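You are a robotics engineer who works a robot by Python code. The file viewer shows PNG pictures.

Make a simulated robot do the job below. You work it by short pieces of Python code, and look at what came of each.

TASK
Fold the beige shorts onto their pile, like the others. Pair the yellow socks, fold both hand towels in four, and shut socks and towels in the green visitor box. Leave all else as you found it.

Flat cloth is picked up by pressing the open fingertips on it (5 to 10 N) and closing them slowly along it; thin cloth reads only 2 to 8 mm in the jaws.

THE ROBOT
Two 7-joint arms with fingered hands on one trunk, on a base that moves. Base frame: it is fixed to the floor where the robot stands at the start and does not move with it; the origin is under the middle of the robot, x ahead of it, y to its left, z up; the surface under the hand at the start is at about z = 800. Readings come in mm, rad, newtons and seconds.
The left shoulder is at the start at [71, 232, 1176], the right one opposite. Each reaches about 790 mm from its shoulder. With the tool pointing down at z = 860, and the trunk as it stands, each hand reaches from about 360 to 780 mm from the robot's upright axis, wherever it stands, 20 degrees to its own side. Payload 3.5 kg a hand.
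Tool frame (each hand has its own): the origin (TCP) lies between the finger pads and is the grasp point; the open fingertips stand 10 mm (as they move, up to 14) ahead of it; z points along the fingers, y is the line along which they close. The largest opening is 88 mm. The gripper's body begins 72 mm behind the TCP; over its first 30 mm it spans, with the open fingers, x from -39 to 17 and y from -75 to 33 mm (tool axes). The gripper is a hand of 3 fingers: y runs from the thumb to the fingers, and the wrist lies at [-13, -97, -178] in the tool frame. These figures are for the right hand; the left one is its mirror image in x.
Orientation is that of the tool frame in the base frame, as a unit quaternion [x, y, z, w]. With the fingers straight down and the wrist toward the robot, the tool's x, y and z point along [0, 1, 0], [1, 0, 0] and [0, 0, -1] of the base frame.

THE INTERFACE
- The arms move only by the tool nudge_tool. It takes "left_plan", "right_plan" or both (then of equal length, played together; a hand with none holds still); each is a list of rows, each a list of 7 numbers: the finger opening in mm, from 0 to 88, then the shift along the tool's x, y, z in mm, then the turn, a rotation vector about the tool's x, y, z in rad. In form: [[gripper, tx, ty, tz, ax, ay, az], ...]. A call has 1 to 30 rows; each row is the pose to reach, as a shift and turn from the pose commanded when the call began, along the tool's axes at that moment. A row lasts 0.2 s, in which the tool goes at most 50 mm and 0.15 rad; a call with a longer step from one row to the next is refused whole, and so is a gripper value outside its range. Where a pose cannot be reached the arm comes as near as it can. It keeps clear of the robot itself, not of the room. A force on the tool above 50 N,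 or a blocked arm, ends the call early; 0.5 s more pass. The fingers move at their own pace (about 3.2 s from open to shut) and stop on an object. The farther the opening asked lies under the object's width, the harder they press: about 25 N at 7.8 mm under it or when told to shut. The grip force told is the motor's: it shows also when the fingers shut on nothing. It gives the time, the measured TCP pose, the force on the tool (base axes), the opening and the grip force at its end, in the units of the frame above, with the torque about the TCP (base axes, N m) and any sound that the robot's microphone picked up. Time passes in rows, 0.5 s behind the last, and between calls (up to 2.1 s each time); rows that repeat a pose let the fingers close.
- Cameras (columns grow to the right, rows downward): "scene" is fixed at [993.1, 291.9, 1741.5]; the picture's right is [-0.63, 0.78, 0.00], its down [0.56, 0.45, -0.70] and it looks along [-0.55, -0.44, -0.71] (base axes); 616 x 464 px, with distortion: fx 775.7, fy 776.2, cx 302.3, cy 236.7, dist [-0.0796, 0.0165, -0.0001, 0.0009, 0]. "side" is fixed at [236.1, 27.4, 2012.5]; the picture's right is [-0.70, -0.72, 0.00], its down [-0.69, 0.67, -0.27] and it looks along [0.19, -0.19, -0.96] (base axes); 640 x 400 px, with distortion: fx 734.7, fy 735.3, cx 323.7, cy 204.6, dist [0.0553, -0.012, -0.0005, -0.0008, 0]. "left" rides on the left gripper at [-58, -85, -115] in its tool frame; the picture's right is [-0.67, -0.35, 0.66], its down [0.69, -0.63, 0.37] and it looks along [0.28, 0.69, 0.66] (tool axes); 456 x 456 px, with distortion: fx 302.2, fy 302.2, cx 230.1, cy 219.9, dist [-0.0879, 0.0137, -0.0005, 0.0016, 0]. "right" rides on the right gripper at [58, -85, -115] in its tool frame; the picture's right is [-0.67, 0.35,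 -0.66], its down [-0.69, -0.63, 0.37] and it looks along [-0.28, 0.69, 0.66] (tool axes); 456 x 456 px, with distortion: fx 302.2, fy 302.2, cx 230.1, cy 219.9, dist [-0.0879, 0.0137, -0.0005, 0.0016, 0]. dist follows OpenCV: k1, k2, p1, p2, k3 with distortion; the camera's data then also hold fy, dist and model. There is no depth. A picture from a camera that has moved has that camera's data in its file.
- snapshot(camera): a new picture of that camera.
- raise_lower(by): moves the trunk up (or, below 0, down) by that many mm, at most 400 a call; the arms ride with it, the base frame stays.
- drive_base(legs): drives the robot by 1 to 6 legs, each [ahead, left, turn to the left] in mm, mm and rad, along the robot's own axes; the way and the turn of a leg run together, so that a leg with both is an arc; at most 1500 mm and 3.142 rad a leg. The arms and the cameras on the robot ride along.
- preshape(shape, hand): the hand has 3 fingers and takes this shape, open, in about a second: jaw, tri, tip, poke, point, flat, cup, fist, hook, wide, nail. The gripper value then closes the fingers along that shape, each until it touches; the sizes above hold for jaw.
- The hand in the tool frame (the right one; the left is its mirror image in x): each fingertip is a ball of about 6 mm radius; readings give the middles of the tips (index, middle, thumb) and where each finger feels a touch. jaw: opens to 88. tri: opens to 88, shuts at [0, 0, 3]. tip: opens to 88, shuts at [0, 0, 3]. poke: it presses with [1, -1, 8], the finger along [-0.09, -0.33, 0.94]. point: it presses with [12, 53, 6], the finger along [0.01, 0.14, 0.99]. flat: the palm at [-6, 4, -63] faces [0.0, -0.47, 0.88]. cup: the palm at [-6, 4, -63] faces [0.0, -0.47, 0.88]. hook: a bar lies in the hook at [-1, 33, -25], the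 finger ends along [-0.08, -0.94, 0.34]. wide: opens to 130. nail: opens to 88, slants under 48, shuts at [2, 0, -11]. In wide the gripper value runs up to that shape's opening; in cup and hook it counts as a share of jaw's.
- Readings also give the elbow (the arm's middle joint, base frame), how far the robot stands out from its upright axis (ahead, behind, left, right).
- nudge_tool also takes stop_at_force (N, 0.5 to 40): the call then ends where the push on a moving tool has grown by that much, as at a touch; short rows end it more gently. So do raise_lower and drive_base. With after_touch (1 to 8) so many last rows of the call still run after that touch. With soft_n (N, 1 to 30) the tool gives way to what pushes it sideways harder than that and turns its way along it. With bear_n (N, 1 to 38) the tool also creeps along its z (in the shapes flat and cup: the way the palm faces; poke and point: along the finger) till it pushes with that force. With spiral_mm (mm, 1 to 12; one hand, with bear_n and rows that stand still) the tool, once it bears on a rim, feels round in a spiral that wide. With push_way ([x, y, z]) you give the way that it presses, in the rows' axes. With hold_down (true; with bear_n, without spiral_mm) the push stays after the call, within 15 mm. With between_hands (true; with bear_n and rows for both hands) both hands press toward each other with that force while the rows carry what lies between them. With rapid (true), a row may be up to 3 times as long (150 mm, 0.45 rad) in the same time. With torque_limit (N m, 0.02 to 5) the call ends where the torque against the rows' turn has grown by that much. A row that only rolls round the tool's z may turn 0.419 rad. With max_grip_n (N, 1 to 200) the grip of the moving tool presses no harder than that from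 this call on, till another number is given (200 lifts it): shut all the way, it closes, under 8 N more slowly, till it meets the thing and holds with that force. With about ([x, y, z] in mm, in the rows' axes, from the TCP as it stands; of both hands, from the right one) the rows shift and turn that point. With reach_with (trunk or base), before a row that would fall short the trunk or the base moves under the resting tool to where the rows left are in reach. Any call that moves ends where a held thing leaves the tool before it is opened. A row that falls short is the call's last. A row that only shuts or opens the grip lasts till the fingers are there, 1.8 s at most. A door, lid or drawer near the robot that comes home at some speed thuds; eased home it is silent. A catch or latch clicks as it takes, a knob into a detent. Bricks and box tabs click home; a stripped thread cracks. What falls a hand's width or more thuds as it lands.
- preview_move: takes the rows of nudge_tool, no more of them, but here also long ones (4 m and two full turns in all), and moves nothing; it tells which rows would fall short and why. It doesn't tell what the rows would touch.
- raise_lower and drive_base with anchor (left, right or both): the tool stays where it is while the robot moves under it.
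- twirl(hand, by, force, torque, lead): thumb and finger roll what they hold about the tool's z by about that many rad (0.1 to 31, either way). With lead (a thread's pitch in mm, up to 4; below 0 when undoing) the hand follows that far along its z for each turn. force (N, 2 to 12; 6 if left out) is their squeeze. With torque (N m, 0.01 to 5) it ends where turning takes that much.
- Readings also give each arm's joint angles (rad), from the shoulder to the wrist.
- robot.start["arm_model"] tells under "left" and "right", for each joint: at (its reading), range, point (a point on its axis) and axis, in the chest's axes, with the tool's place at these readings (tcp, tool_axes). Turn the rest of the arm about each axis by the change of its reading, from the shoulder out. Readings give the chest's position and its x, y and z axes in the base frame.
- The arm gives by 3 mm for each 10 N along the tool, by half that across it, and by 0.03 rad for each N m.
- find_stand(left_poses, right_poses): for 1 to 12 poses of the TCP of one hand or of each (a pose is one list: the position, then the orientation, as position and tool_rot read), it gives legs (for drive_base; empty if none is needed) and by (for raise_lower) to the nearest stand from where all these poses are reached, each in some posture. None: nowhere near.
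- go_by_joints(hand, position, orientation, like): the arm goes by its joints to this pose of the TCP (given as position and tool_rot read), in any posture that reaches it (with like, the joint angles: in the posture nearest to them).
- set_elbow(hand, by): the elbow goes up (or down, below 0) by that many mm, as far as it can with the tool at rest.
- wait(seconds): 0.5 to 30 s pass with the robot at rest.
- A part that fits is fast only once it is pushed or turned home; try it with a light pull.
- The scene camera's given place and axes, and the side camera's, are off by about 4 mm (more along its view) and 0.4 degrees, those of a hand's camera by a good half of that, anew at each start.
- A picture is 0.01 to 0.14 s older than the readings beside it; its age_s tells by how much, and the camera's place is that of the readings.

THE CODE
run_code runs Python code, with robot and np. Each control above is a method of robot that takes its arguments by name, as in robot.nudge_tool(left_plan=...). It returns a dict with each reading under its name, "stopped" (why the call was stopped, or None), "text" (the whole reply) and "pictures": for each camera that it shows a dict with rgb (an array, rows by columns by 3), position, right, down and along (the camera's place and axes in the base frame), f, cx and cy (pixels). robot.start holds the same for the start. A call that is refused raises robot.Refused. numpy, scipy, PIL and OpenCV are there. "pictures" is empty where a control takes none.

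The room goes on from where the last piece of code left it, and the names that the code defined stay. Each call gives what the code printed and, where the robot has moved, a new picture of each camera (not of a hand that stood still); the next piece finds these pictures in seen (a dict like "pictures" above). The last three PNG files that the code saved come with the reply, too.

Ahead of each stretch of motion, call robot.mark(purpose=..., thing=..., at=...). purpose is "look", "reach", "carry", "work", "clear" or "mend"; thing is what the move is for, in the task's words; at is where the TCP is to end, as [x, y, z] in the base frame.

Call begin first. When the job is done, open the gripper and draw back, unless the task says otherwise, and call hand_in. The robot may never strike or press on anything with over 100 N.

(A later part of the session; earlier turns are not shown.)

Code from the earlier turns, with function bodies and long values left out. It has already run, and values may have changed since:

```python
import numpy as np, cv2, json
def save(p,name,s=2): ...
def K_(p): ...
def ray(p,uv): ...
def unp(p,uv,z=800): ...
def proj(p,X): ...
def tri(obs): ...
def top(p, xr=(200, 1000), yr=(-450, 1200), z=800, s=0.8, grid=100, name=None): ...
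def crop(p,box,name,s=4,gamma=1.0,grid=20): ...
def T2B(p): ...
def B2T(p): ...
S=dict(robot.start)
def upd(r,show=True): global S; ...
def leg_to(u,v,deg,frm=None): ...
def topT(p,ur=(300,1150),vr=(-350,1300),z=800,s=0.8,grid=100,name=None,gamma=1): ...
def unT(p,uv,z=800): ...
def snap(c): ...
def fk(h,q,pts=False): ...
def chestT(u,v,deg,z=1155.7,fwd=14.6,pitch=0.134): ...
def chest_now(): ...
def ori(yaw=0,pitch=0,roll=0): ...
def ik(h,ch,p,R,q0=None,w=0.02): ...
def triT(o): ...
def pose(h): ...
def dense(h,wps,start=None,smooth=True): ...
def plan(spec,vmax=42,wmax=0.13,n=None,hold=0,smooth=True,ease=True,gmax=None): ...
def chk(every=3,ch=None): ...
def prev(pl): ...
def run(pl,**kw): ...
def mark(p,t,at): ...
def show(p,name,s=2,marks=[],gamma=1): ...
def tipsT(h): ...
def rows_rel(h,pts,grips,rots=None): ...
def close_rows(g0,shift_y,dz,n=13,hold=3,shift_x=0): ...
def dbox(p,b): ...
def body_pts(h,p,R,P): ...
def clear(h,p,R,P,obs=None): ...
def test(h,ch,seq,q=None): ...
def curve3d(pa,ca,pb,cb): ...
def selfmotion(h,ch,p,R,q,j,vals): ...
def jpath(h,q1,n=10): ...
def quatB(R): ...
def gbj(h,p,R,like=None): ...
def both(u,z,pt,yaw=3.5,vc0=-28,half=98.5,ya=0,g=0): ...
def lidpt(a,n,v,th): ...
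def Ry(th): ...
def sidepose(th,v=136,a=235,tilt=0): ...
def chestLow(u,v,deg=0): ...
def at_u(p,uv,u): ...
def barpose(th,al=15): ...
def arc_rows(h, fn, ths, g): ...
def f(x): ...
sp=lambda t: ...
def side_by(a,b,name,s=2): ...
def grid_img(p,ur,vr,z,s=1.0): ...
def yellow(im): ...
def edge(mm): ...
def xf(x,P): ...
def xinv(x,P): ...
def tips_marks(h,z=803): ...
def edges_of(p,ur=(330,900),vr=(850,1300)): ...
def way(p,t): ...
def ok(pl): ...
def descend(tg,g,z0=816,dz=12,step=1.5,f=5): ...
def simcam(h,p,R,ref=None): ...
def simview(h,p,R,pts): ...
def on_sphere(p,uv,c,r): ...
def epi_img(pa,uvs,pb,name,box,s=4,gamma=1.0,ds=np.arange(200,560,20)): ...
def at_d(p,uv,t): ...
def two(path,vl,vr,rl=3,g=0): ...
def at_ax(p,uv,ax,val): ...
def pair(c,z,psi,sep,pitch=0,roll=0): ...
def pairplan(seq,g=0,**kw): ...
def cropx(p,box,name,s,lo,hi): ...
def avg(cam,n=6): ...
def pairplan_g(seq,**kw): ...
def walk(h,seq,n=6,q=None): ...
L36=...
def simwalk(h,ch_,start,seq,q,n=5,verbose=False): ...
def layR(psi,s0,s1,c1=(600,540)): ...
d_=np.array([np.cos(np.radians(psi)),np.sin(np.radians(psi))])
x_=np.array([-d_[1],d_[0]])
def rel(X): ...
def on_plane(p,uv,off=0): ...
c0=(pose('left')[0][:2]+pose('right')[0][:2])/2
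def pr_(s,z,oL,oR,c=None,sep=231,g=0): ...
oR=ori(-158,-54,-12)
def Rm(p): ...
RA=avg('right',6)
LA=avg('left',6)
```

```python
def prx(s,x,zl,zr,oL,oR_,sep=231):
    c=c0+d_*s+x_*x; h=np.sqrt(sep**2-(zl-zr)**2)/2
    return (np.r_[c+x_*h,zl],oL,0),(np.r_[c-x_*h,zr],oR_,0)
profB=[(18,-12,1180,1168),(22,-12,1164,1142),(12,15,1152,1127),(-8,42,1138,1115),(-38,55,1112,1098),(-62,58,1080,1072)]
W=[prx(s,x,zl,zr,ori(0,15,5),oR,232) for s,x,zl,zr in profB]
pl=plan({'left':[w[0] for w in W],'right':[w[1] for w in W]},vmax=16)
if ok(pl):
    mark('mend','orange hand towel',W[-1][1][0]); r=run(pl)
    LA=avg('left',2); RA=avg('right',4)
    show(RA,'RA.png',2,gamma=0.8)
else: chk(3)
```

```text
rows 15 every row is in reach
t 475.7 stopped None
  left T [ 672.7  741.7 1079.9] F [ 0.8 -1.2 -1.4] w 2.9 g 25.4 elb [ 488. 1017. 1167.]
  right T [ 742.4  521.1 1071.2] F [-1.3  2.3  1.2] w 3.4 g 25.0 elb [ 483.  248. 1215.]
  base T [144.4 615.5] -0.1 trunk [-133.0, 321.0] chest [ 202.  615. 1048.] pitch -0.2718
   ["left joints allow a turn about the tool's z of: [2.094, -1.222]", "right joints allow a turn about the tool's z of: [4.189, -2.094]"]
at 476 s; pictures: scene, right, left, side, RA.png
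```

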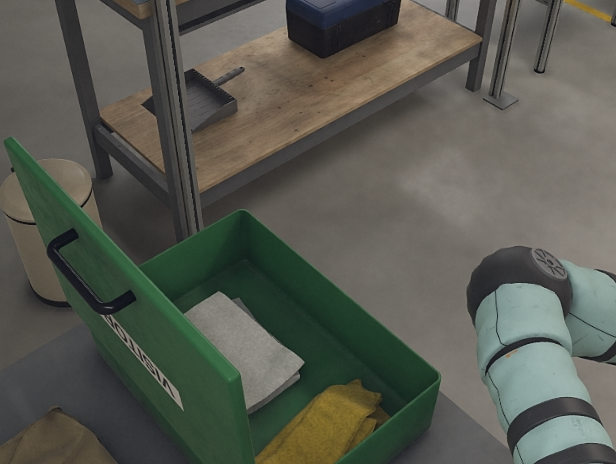

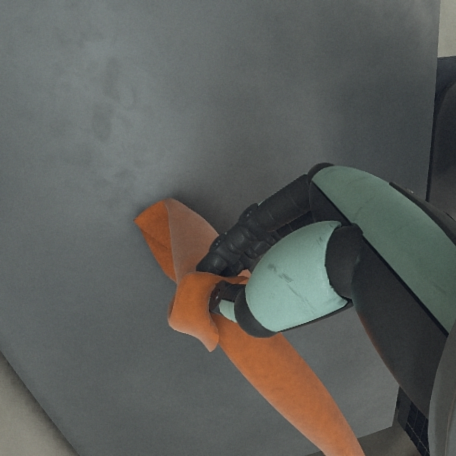

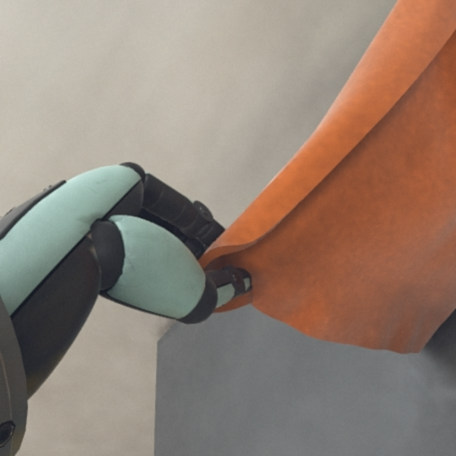

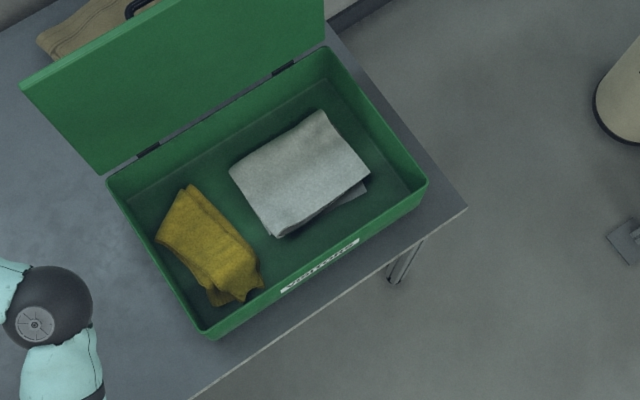

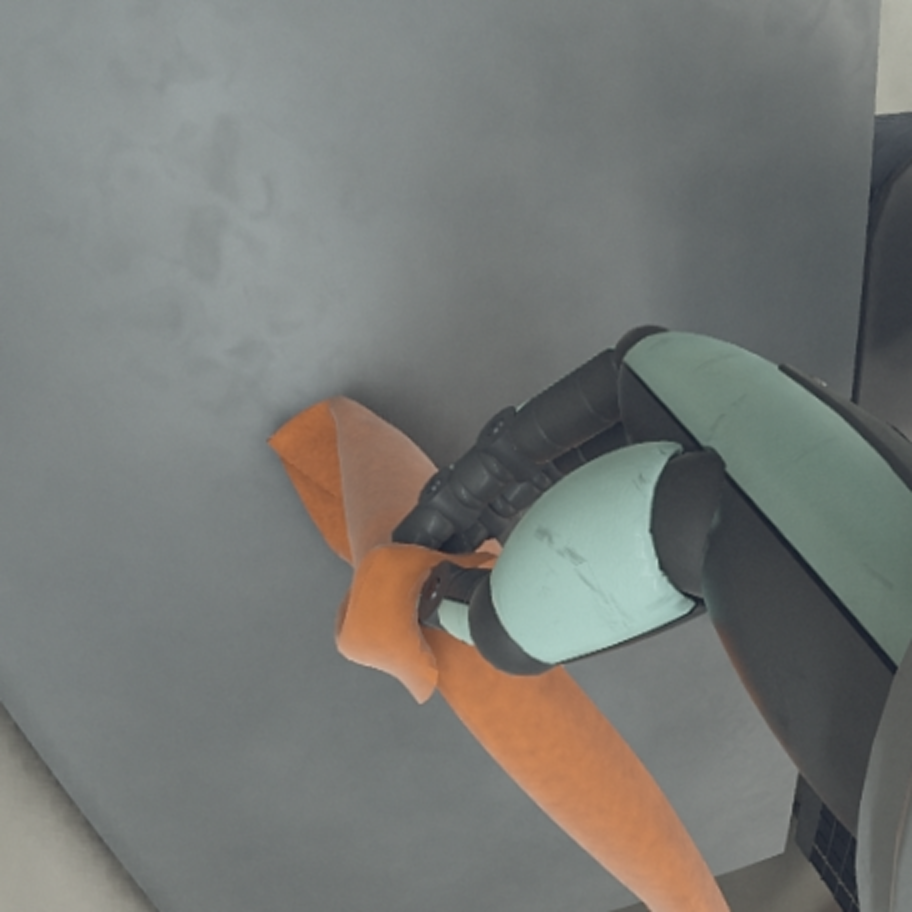

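```python
RA=avg('right',8); crop(RA,(115,180,255,310),'cR.png',7,0.9)
pr=pose('right')[0]
for px in [(134,220),(168,198),(176,283),(170,250),(200,215)]:
    print(px,[rel(unT(RA,px,z)).tolist() for z in (806,830)])
print(rel(B2T(RA['position'])))
```

```text
(134, 220) [[106.0, 30.0, 806.0], [98.0, 23.0, 830.0]]
(168, 198) [[50.0, 27.0, 806.0], [45.0, 20.0, 830.0]]
(176, 283) [[114.0, 149.0, 806.0], [105.0, 135.0, 830.0]]
(170, 250) [[90.0, 96.0, 806.0], [83.0, 85.0, 830.0]]
(200, 215) [[25.0, 71.0, 806.0], [22.0, 62.0, 830.0]]
[ -26.  -82. 1202.]
at 476 s; pictures: cR.png
```

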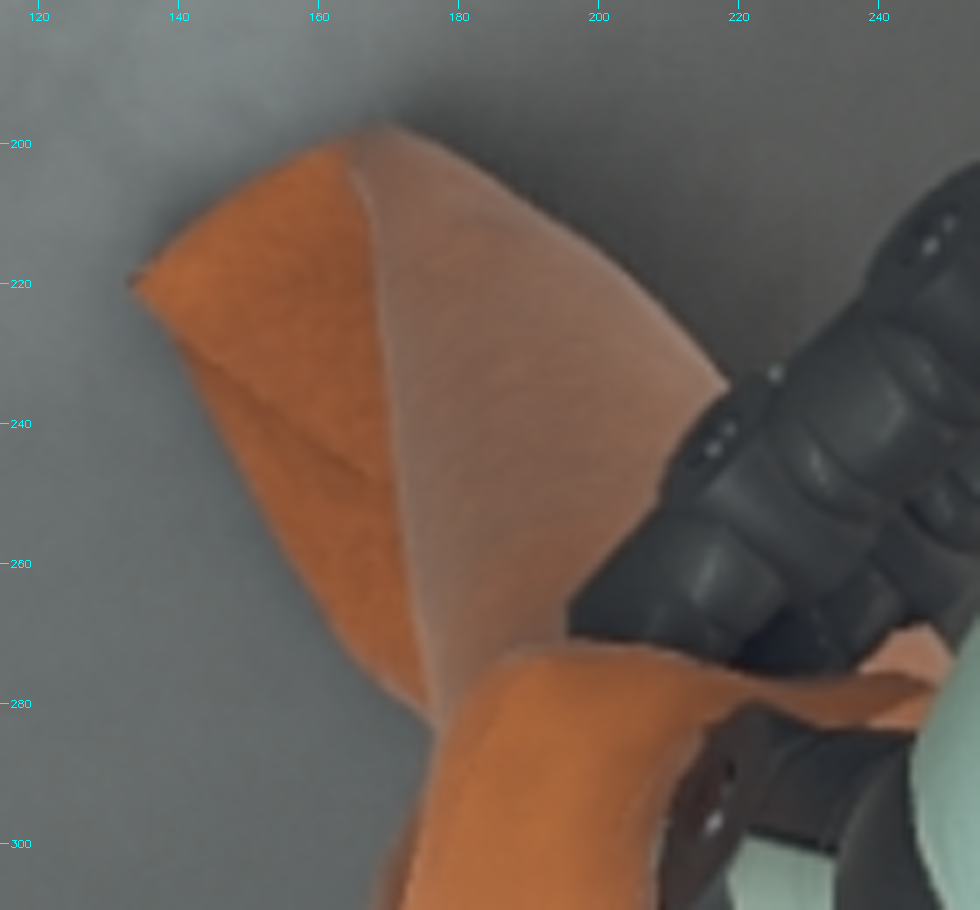

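```python
qR=np.array(S['right_joint angles']); qL=np.array(S['left_joint angles']); ch_=chest_now()
profC=[(-85,56,1040),(-122,53,985),(-155,50,920),(-178,48,865),(-190,48,832)]
for oLe in [ori(-5,15,5),ori(-5,25,5),ori(5,20,0),ori(-10,10,10)]:
    o,q=simwalk('left',ch_,pose('left'),[(prx(s,x,z,z,0,0)[0][0],oLe) for s,x,z in profC],qL); print([float(a) for a in o],q.round(2))
for oRe in [oR,ori(-158,-40,-12),ori(-150,-35,0),ori(-158,-30,-12)]:
    o,q=simwalk('right',ch_,pose('right'),[(prx(s,x,z,z,0,0)[1][0],oRe) for s,x,z in profC],qR); print([float(a) for a in o],q.round(2))
```

```text
[0.0, 0.0, 8.1, 13.9, 14.0] [ 1.34  0.69 -1.27  2.48  1.61 -2.83  2.9 ]
[0.0, 6.4, 22.1, 26.4, 26.3] [ 1.38  0.68 -1.46  2.48  1.36 -2.83  2.97]
[0.0, 0.0, 12.6, 22.7, 23.1] [ 1.26  0.69 -1.28  2.48  1.43 -2.83  2.97]
[0.0, 0.0, 0.0, 6.4, 6.8] [ 1.3   0.69 -1.18  2.48  1.68 -2.83  2.73]
[0.0, 0.0, 0.0, 0.0, 0.0] [ 1.85  1.32 -1.71  2.28 -2.02  1.04  0.61]
[0.0, 0.0, 0.0, 0.0, 0.0] [ 1.91  1.22 -1.71  2.11 -1.73  1.23  0.35]
[0.0, 0.0, 0.0, 0.0, 0.0] [ 2.01  1.1  -1.78  2.07 -1.8   1.4   0.39]
[0.0, 0.0, 0.0, 0.0, 0.0] [ 1.94  1.14 -1.72  1.97 -1.6   1.41  0.19]
at 476 s; pictures: none, as the robot has not moved
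```

```python
W=[prx(-75,58,1040,1036,ori(-2,15,5),oR,232),prx(-85,58,1000,1000,ori(-4,15,5),ori(-157,-51,-12),232)]
pl=plan({'left':[w[0] for w in W],'right':[w[1] for w in W]},vmax=25)
if ok(pl):
    e=prx(-148-145,56,830,830,0,0)
    mark('work','orange hand towel',e[0][0]); r=run(pl)
    b=B2T([*S['robot x, y, heading'][:2],0])[:2]
    cb0=(pose('left')[0][:2]+pose('right')[0][:2])/2
    t=b-d_*145
    r=upd(robot.drive_base(legs=[leg_to(t[0],t[1],-0.1)]))
    cb1=(pose('left')[0][:2]+pose('right')[0][:2])/2; print(cb1-cb0)
    c0=c0+(cb1-cb0)
    W=[prx(s,57,zl,zr,ori(-6,pl_,6),ori(-156,pr2,-12),233) for s,zl,zr,pl_,pr2 in [(-112,945,945,15,-47),(-135,885,885,16,-42),(-146,845,848,17,-38),(-149,826,830,17,-36)]]
    pl=plan({'left':[w[0] for w in W],'right':[w[1] for w in W]},vmax=22)
    if ok(pl):
        r=run(pl)
        LA=avg('left',3); RA=avg('right',3); show(RA,'RA.png',2,gamma=0.8); show(LA,'LA.png',2,gamma=0.8)
    else: chk(3)
```

```text
rows 6 every row is in reach
t 477.7 stopped None
  left T [649.9 735.3 999.9] F [ 0.7 -1.2 -1. ] w 2.9 g 24.4 elb [ 495. 1028. 1125.]
  right T [ 721.5  514.2 1000. ] F [-0.4  2.8  0.7] w 3.4 g 25.0 elb [ 486.  231. 1194.]
  base T [144.4 615.5] -0.1 trunk [-133.0, 321.0] chest [ 202.  615. 1048.] pitch -0.2728
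   ["left joints allow a turn about the tool's z of: [2.443, -0.524]", "right joints allow a turn about the tool's z of: [4.363, -1.92]"]
t 479.8 stopped None
  left T [509.6 690.7 999.6] F [ 1.2 -2.2 -0.5] w 2.9 g 24.6 elb [ 354.  983. 1125.]
  right T [581.8 469.8 999.7] F [-2.2  0.3  1.1] w 3.4 g 24.8 elb [ 346.  187. 1194.]
  base T [  5.5 569.7] -0.2 trunk [-133.0, 322.0] chest [  62.  570. 1048.] pitch -0.2729
[-140.02192964  -44.48215057]
rows 11 every row is in reach
t 482.7 stopped None
  left T [448.7 670.1 825.6] F [ 0.5 -1.8  0.3] w 2.8 g 25.4 elb [301. 937. 842.]
  right T [520.7 448.5 830.8] F [-1.3  3.6  0.9] w 3.3 g 25.0 elb [ 369.  180. 1129.]
  base T [  5.7 569.7] -0.2 trunk [-133.0, 322.0] chest [  62.  570. 1048.] pitch -0.2717
   ["left joints allow a turn about the tool's z of: [0.0, -0.873]", "right joints allow a turn about the tool's z of: [5.061, -1.745]"]
at 483 s; pictures: scene, right, left, side, RA.png, LA.png
```

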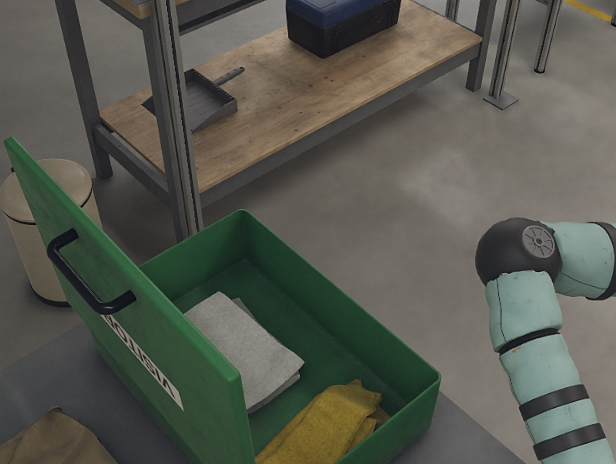

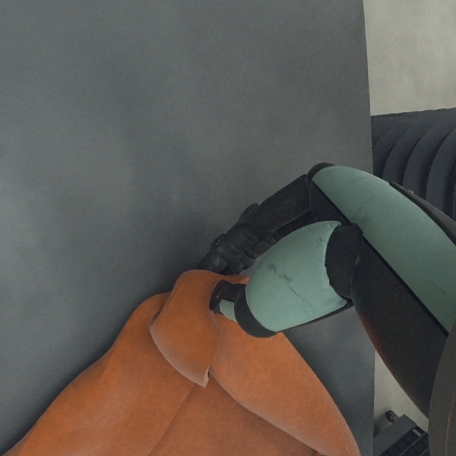

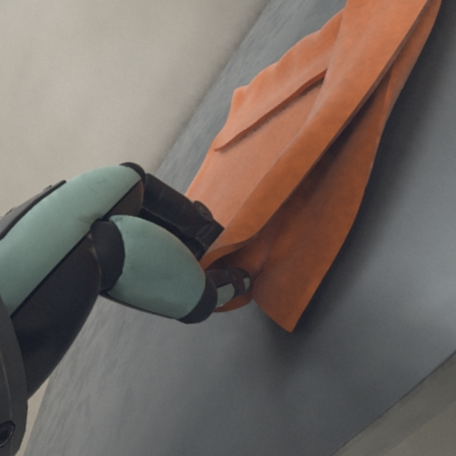

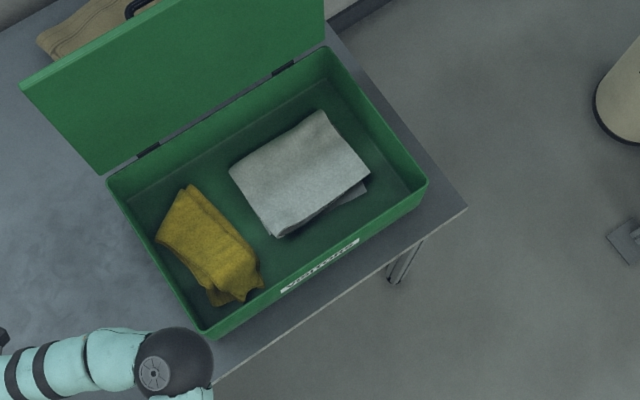

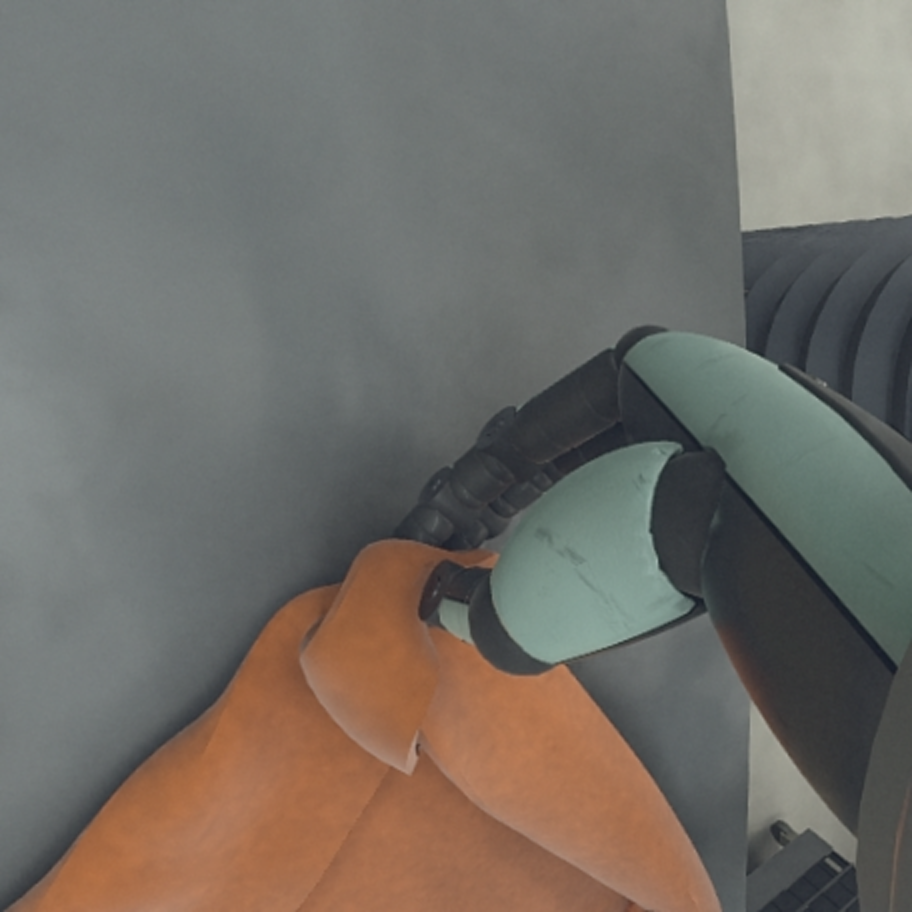

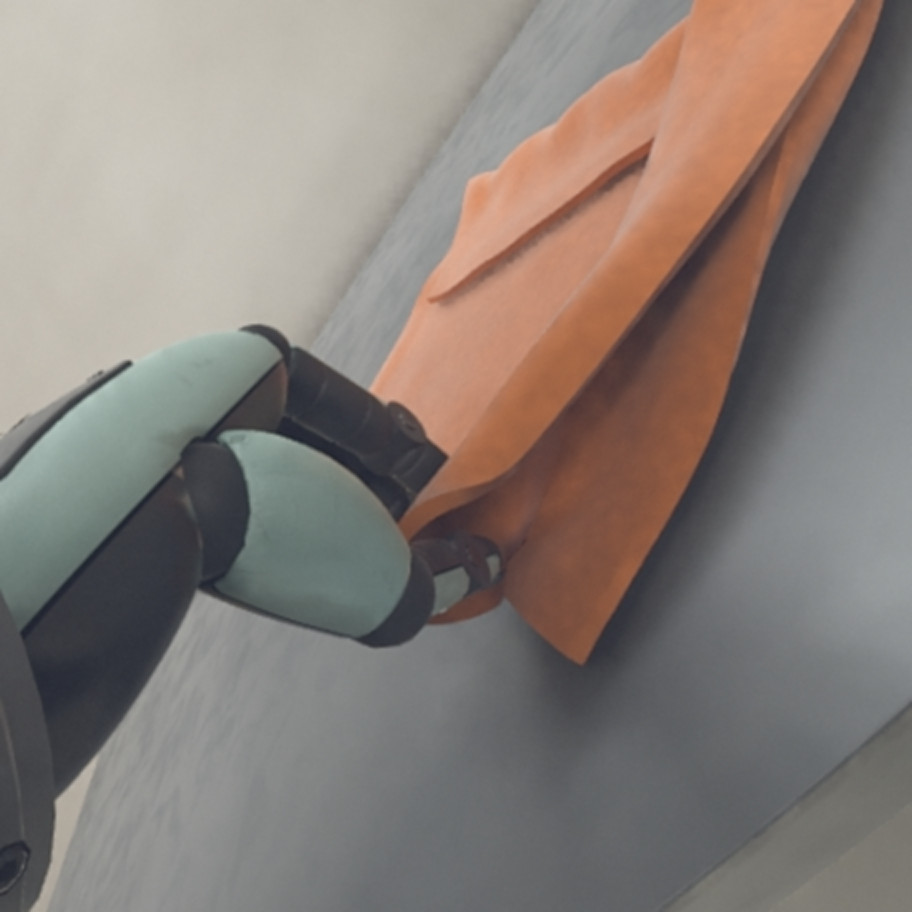

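```python
pr=pose('right')[0]
print('left cam')
for px,z in [((215,150),812),((235,90),815),((185,195),805),((292,332),806),((360,200),806),((385,125),806),((440,0),808),((325,73),812),((345,8),815)]:
    X=unT(LA,px,z); print(px,X.round(),rel(X))
print('right cam')
for px,z in [((205,386),830),((195,385),812),((148,456),812),((0,456),812),((110,350),812),((155,295),812),((282,333),830),((355,456),828)]:
    X=unT(RA,px,z); print(px,X.round(),rel(X))
```

```text
left cam
(215, 150) [696. 653. 812.] [230. 141. 812.]
(235, 90) [790. 576. 815.] [296.  38. 815.]
(185, 195) [720. 730. 805.] [276. 206. 805.]
(292, 332) [419. 669. 806.] [-29. 241. 806.]
(360, 200) [443. 606. 806.] [-25. 173. 806.]
(385, 125) [465. 568. 806.] [-16. 131. 806.]
(440, 0) [495. 491. 808.] [-11.  48. 808.]
(325, 73) [556. 544. 812.] [ 63.  79. 812.]
(345, 8) [601. 481. 815.] [ 86.   7. 815.]
right cam
(205, 386) [540. 514. 830.] [ 39.  56. 830.]
(195, 385) [543. 527. 812.] [ 46.  68. 812.]
(148, 456) [584. 565. 812.] [ 97.  91. 812.]
(0, 456) [652. 517. 812.] [146.  24. 812.]
(110, 350) [582. 480. 812.] [ 68.  11. 812.]
(155, 295) [551. 458. 812.] [ 32.  -0. 812.]
(282, 333) [487. 503. 830.] [-16.  63. 830.]
(355, 456) [427. 675. 828.] [-19. 244. 828.]
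at 483 s; pictures: none, as the robot has not moved
```

```python
b=B2T([*S['robot x, y, heading'][:2],0])[:2]; t=b-d_*48
mark('work','orange hand towel',np.r_[pose('left')[0][:2]-d_*48,826])
r=upd(robot.drive_base(legs=[leg_to(t[0],t[1],-0.1)]))
LA=avg('left',3); RA=avg('right',3); show(RA,'RA.png',2,gamma=0.8); show(LA,'LA.png',2,gamma=0.8)
print(S['left_joint angles'],S['right_joint angles'])
```

```text
t 484.2 stopped None
  left T [402.  656.6 825.4] F [ 2.2 -1.5 -0.9] w 2.8 g 24.9 elb [253. 922. 842.]
  right T [474.9 435.6 829.7] F [-0.7  1.8  2.8] w 3.3 g 24.8 elb [ 324.  167. 1129.]
  base T [-40.1 554.4] 0.2 trunk [-133.0, 321.0] chest [  15.  555. 1048.] pitch -0.272
[0.873, 0.642, -0.862, 2.503, 0.986, -2.508, 2.054] [1.943, 1.073, -1.721, 1.887, -1.62, 1.321, 0.18]
at 484 s; pictures: scene, right, left, side, RA.png, LA.png
```

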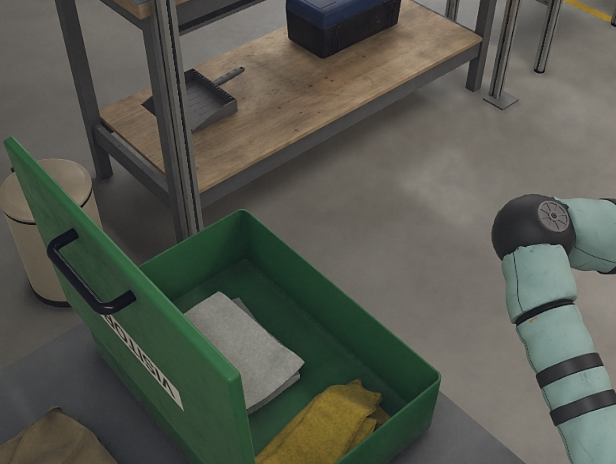

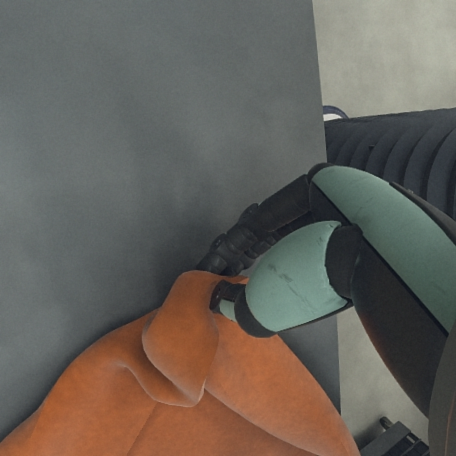

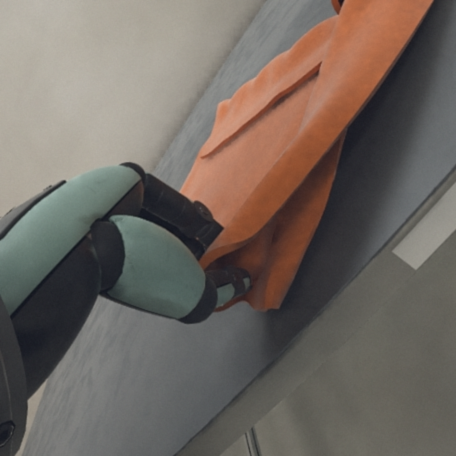

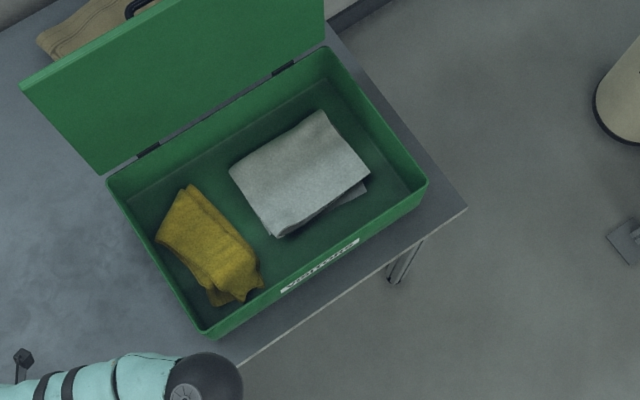

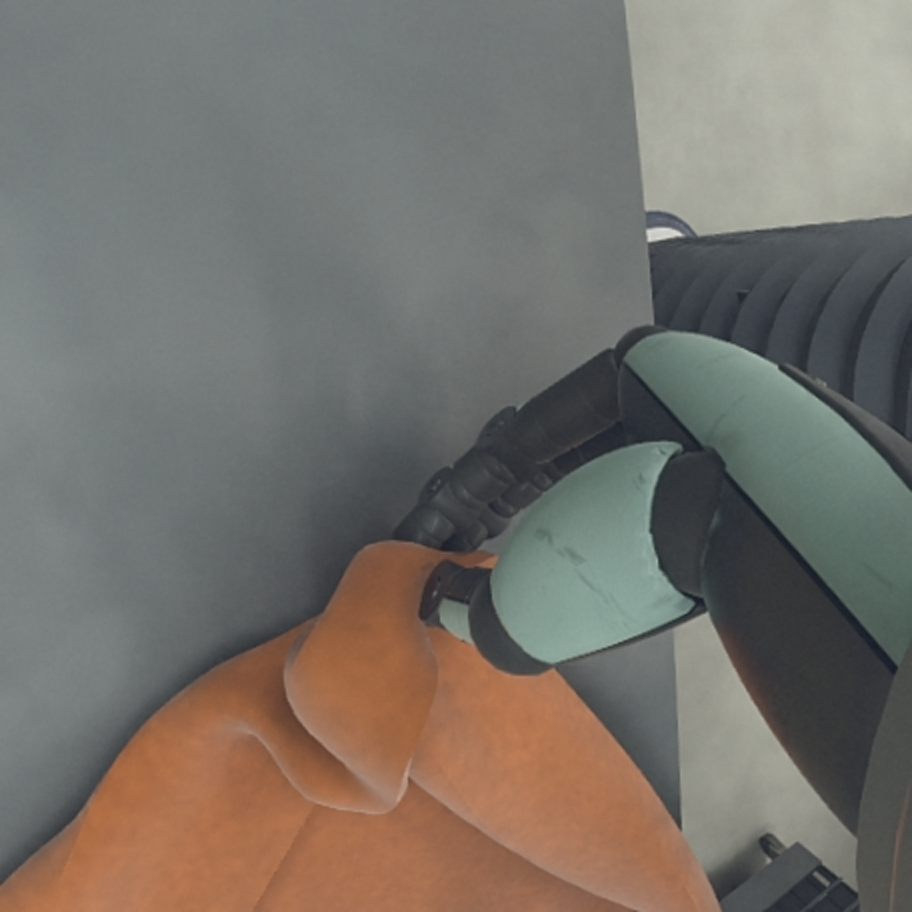

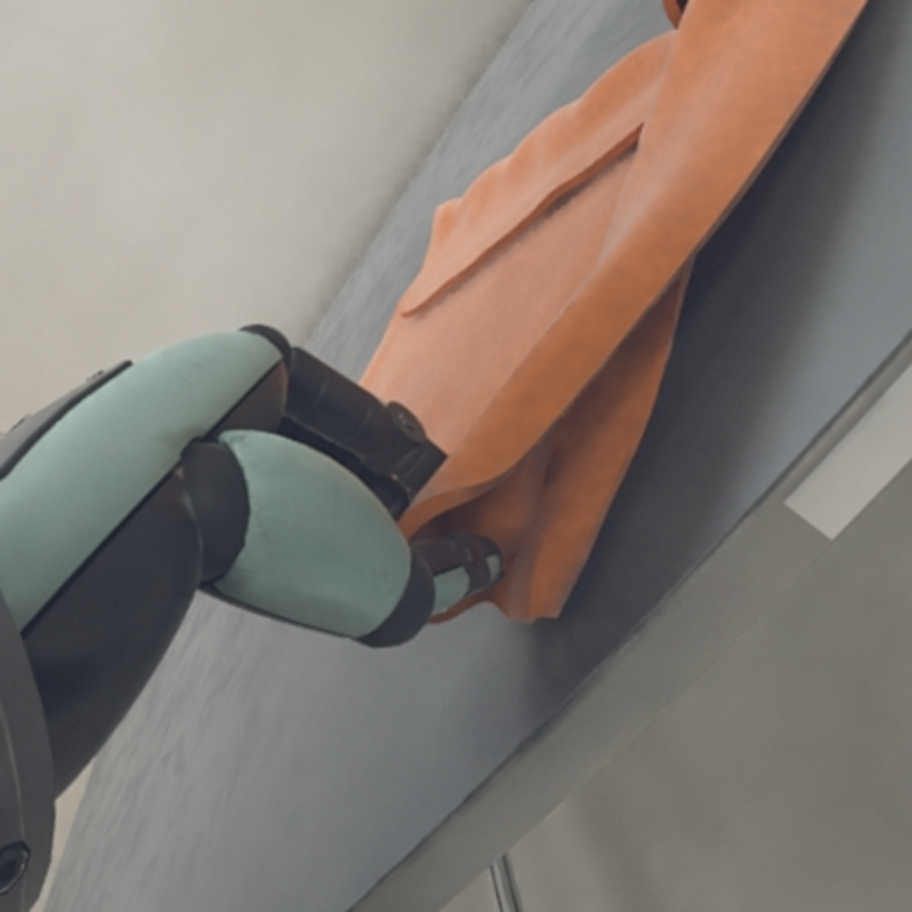

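```python
p,R=pose('right')
q=np.array(S['right_joint angles'])
wr=[(p+np.array([0,0,2]),R,20),(p-R[:,2]*22-np.r_[x_*6,-4],R,34),(p-R[:,2]*50+np.array([5,-15,25]),ori(-140,-32,-8),40),((500,400,960),ori(-100,-18,0),30),((560,430,1010),ori(-62,0,0),10)]
pl=plan({'right':wr},vmax=35,wmax=0.13,gmax=6)
g_=ok(pl); chk(4)
```

```text
rows 21 every row is in reach
right 0 [475. 436. 830.] err 0.0 [ 1.94  1.07 -1.72  1.88 -1.62  1.32  0.17] el [ 326.  168. 1127.] wr [ 461.  403. 1030.]
right 4 [474. 434. 834.] err 0.0 [ 1.94  1.08 -1.72  1.88 -1.61  1.33  0.16] el [ 325.  167. 1129.] wr [ 461.  401. 1034.]
right 8 [458. 399. 898.] err 0.0 [ 2.12  1.17 -1.77  1.9  -1.59  1.6  -0.25] el [ 300.  155. 1173.] wr [ 457.  384. 1100.]
right 12 [488. 400. 947.] err 0.0 [ 2.33  1.   -1.91  1.69 -1.7   1.88 -0.87] el [ 310.  210. 1216.] wr [ 486.  426. 1149.]
right 16 [527. 409. 986.] err 0.0 [ 2.47  0.82 -2.04  1.53 -1.83  1.94 -1.38] el [ 310.  267. 1246.] wr [ 499.  472. 1177.]
right 20 [ 560.  430. 1010.] err 0.0 [ 2.52  0.69 -2.09  1.42 -1.92  1.88 -1.68] el [ 310.  307. 1254.] wr [ 503.  510. 1188.]
at 484 s; pictures: scene, side
```

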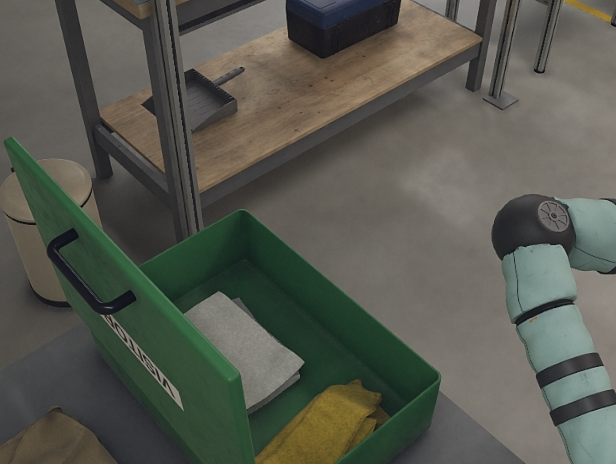

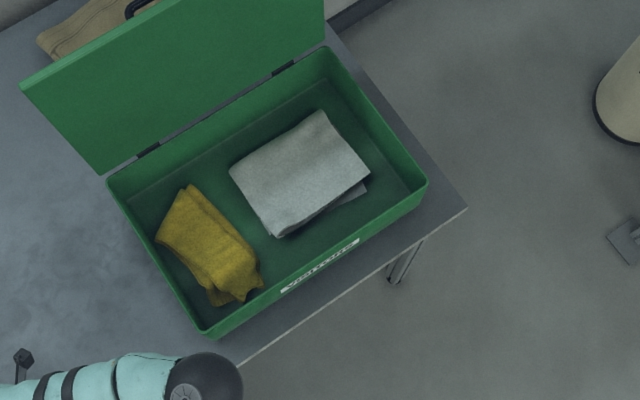

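```python
wr=[(p+np.array([0,0,2]),R,20),(p-R[:,2]*22-np.r_[x_*6,-4],R,34),(p-R[:,2]*50+np.array([8,-8,25]),ori(-150,-36,-10),40),((495,440,930),ori(-146,-42,-6),40)]
pl=plan({'right':wr},vmax=30,wmax=0.13,gmax=5)
if ok(pl):
    mark('clear','orange hand towel',wr[-1][0]); r=run(pl)
    LA=avg('left',3); RA=avg('right',4); show(RA,'RA.png',2,gamma=0.8); show(LA,'LA.png',2,gamma=0.8)
```

```text
rows 13 every row is in reach
t 488.7 stopped None
  left T [401.6 656.9 825.9] F [ 1.4  0.1 -0.6] w 2.8 g 25.0 elb [253. 922. 842.]
  right T [494.6 441.4 930.7] F [1.7 0.1 2.5] w 38.4 g 0.0 elb [ 307.  168. 1176.]
  base T [-40.  554.5] 0.2 trunk [-133.0, 321.0] chest [  15.  555. 1048.] pitch -0.2718
   ["right joints allow a turn about the tool's z of: [4.363, -1.745]"]
at 489 s; pictures: scene, right, side, RA.png, LA.png
```

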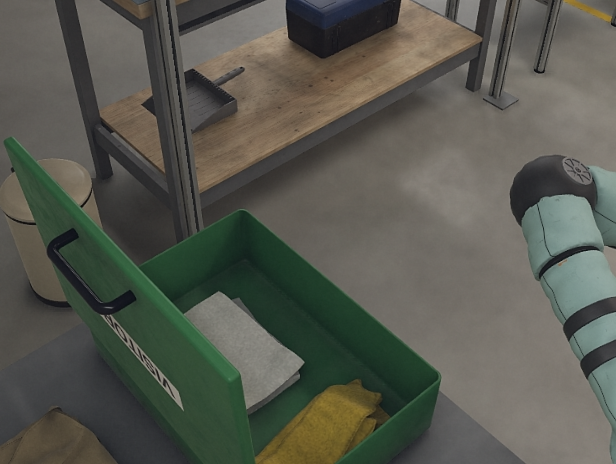

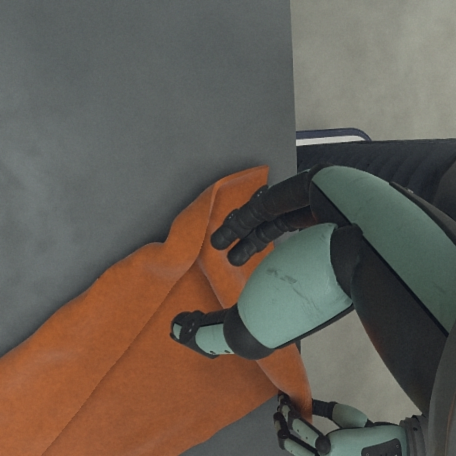

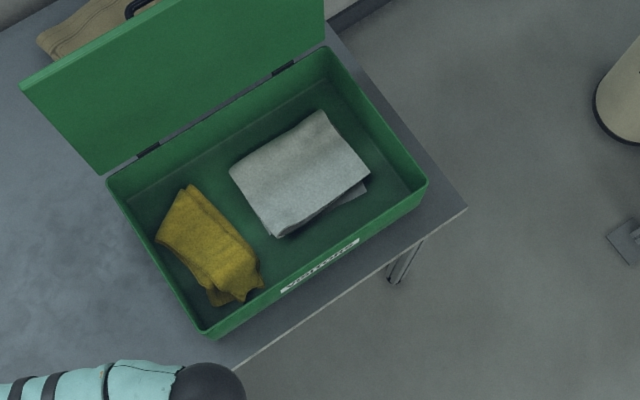

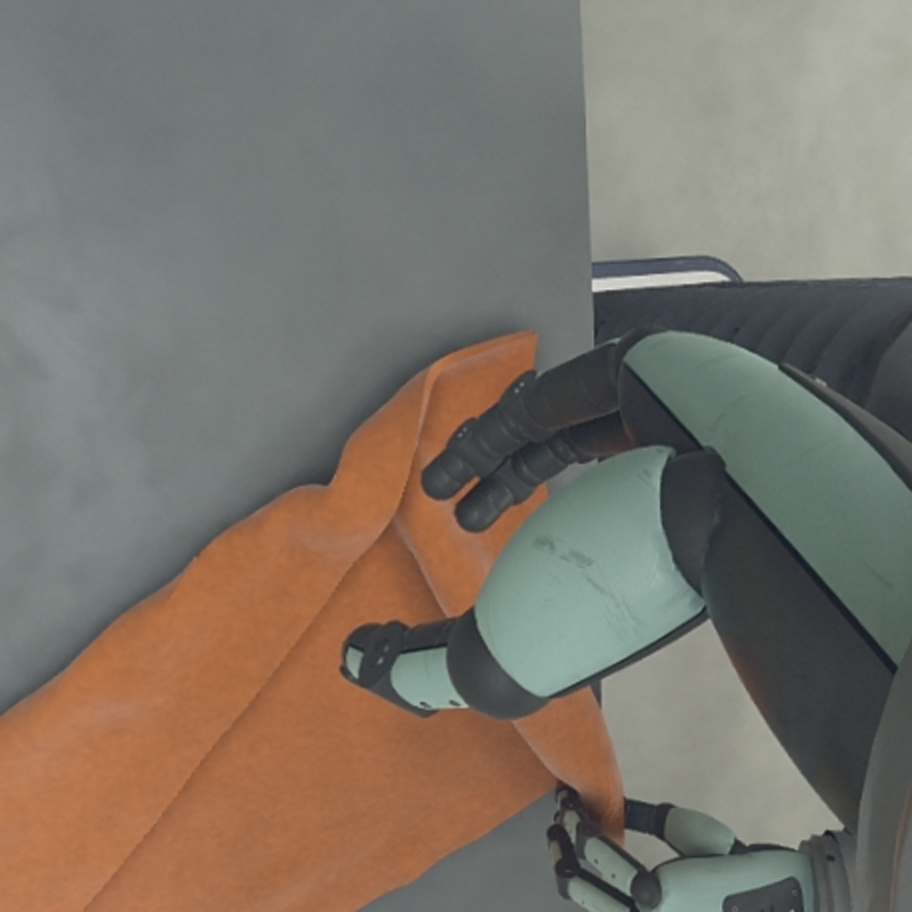

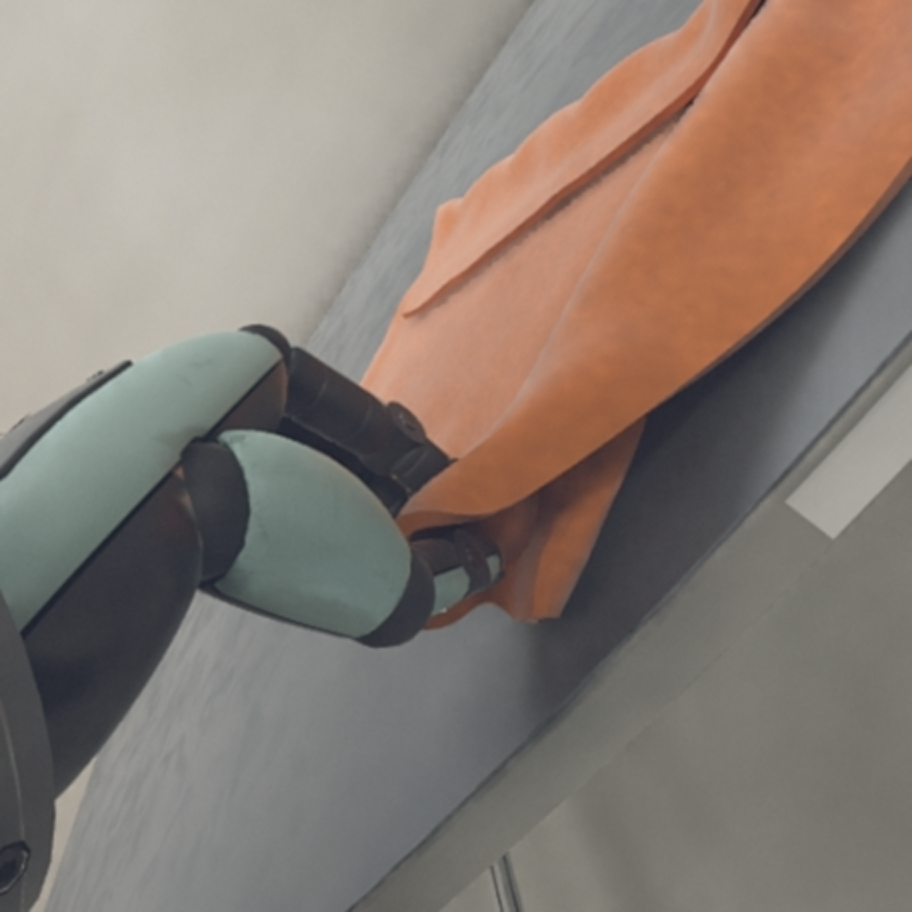

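```python
topT(RA,(330,830),(350,850),806,1.8,50,'tR.png',0.85)
for px,z in [((268,166),806),((267,190),806),((216,182),815),((200,255),818),((165,243),812),((95,280),812),((0,357),812),((45,455),810),((180,455),805),((277,393),805),((275,245),810),((297,340),825)]:
    X=unT(RA,px,z); print(px,X.round())
for px,z in [((202,157),810),((220,103),815),((180,195),805)]:
    print(px,unT(LA,px,z).round())
```

```text
(268, 166) [406. 400. 806.]
(267, 190) [408. 423. 806.]
(216, 182) [460. 409. 815.]
(200, 255) [482. 471. 818.]
(165, 243) [510. 457. 812.]
(95, 280) [573. 479. 812.]
(0, 357) [664. 533. 812.]
(45, 455) [658. 652. 810.]
(180, 455) [531. 710. 805.]
(277, 393) [408. 665. 805.]
(275, 245) [405. 478. 810.]
(297, 340) [391. 582. 825.]
(202, 157) [694. 664. 810.]
(220, 103) [785. 590. 815.]
(180, 195) [696. 728. 805.]
at 489 s; pictures: tR.png
```

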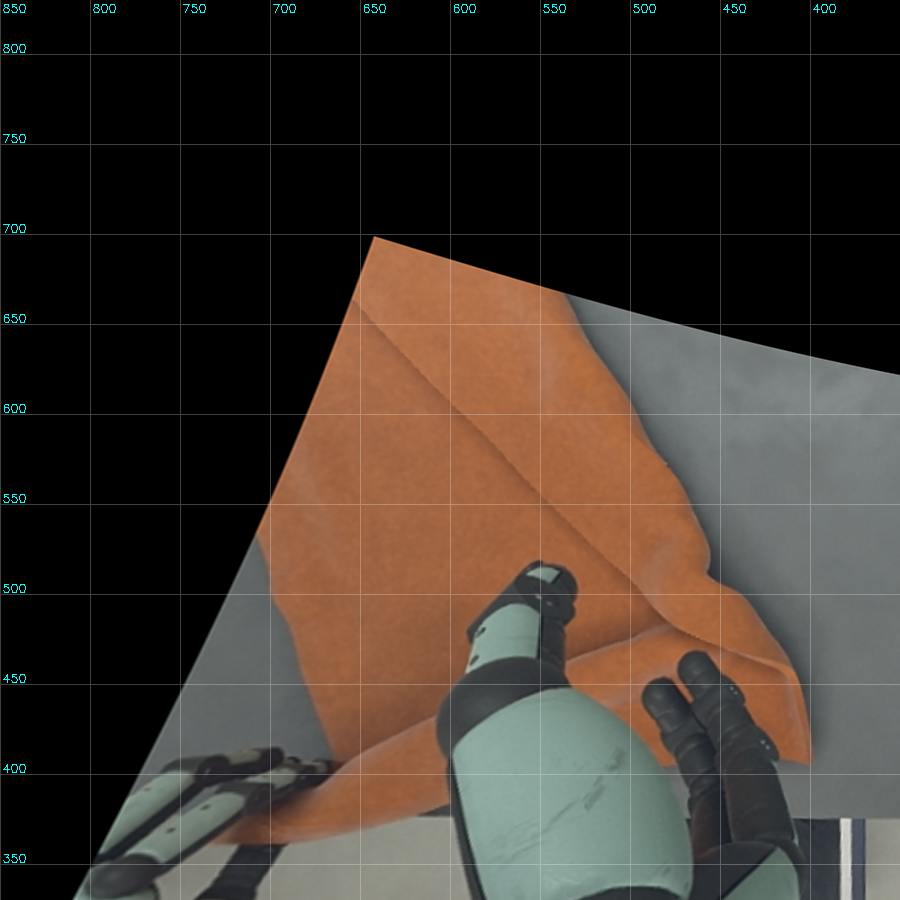

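```python
import linecache
hits=[]
for k in list(linecache.cache.keys()):
    if str(k).startswith('code'):
        src=''.join(linecache.cache[k][2])
        if 'close_rows(' in src and 'def close_rows' not in src: hits.append((int(k[4:]),src))
hits.sort(); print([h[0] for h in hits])
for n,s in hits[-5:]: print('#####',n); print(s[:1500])
```

```text
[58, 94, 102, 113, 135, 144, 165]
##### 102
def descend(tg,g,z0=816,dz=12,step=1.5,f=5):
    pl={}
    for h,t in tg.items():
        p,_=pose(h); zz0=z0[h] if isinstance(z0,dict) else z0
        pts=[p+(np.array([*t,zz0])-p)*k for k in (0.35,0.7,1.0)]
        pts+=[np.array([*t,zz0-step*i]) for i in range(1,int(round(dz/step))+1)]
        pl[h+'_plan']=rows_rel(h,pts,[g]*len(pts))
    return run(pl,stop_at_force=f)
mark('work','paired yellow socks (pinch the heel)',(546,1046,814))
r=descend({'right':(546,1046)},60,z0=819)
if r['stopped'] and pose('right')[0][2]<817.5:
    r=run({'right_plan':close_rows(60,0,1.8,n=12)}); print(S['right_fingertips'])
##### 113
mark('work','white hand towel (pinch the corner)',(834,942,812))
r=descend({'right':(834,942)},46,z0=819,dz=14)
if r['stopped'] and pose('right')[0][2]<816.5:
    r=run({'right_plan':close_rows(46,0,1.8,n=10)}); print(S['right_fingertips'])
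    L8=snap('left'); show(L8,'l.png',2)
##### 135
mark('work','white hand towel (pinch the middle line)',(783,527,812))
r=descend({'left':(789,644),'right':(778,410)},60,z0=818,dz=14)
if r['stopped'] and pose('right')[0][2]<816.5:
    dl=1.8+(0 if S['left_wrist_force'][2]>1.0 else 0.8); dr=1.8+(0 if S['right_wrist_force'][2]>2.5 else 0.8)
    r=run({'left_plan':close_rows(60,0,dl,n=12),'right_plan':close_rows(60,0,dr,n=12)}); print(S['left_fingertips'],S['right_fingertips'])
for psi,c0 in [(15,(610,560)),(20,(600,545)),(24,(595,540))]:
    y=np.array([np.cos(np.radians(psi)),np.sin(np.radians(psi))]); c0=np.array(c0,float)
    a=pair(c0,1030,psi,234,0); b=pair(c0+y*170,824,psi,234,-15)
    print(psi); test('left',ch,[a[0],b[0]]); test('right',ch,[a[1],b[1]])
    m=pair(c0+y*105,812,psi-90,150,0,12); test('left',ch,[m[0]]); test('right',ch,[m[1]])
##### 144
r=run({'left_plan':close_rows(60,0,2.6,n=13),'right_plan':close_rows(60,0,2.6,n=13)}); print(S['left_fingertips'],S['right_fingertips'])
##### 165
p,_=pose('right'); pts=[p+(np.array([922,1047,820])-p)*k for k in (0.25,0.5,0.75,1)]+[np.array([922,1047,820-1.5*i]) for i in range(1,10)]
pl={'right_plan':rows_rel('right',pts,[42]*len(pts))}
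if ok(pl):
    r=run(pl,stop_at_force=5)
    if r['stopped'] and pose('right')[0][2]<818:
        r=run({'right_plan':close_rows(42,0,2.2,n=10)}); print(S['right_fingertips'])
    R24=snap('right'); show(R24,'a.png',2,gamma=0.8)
at 489 s; pictures: none, as the robot has not moved
```

```python
wr=[((490,432,930),ori(-100,-25,0),34),((465,428,905),ori(-50,-10,0),32),((429,428,846),ori(3,0,0),30)]
pl=plan({'right':wr},vmax=35,wmax=0.135)
g_=ok(pl); chk(5)
if g_:
    mark('mend','orange hand towel (regrip at the true corner)',(429,428,813)); r=run(pl)
    LA=avg('left',3); RA=avg('right',4); show(RA,'RA.png',2,marks=tips_marks('right',805),gamma=0.8)
    topT(RA,(330,900),(330,900),806,1.6,50,'tR.png',0.85)
```

```text
rows 22 every row is in reach
right 0 [495. 441. 931.] err 0.0 [ 2.13  1.12 -1.67  1.85 -1.62  1.51 -0.03] el [ 310.  171. 1176.] wr [ 460.  411. 1129.]
right 5 [491. 433. 930.] err 0.0 [ 2.25  0.99 -1.82  1.73 -1.68  1.74 -0.74] el [ 319.  209. 1199.] wr [ 479.  438. 1133.]
right 10 [478. 429. 919.] err 0.0 [ 2.34  0.94 -1.93  1.85 -1.85  1.7  -1.18] el [ 316.  229. 1219.] wr [ 447.  464. 1117.]
right 15 [456. 428. 892.] err 0.0 [ 2.37  0.97 -2.01  2.12 -2.13  1.49 -1.38] el [ 309.  220. 1223.] wr [ 385.  457. 1080.]
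right 20 [430. 428. 849.] err 0.0 [ 2.3   1.07 -2.12  2.36 -2.58  1.22 -1.48] el [ 305.  187. 1203.] wr [ 335.  413. 1027.]
right 21 [429. 428. 846.] err 0.0 [ 2.29  1.07 -2.13  2.37 -2.61  1.2  -1.48] el [ 305.  185. 1201.] wr [ 333.  410. 1024.]
t 493.5 stopped None
  left T [401.6 657.  825.9] F [ 1.4  0.  -0.5] w 2.8 g 25.1 elb [253. 923. 843.]
  right T [429.  427.9 846.4] F [0.3 1.7 0.8] w 29.3 g 0.1 elb [ 302.  183. 1202.]
  base T [-40.  554.5] 0.2 trunk [-133.0, 321.0] chest [  14.  555. 1049.] pitch -0.2708
   ["right joints allow a turn about the tool's z of: [5.236, -0.873]"]
at 493 s; pictures: scene, right, side, RA.png, tR.png
```

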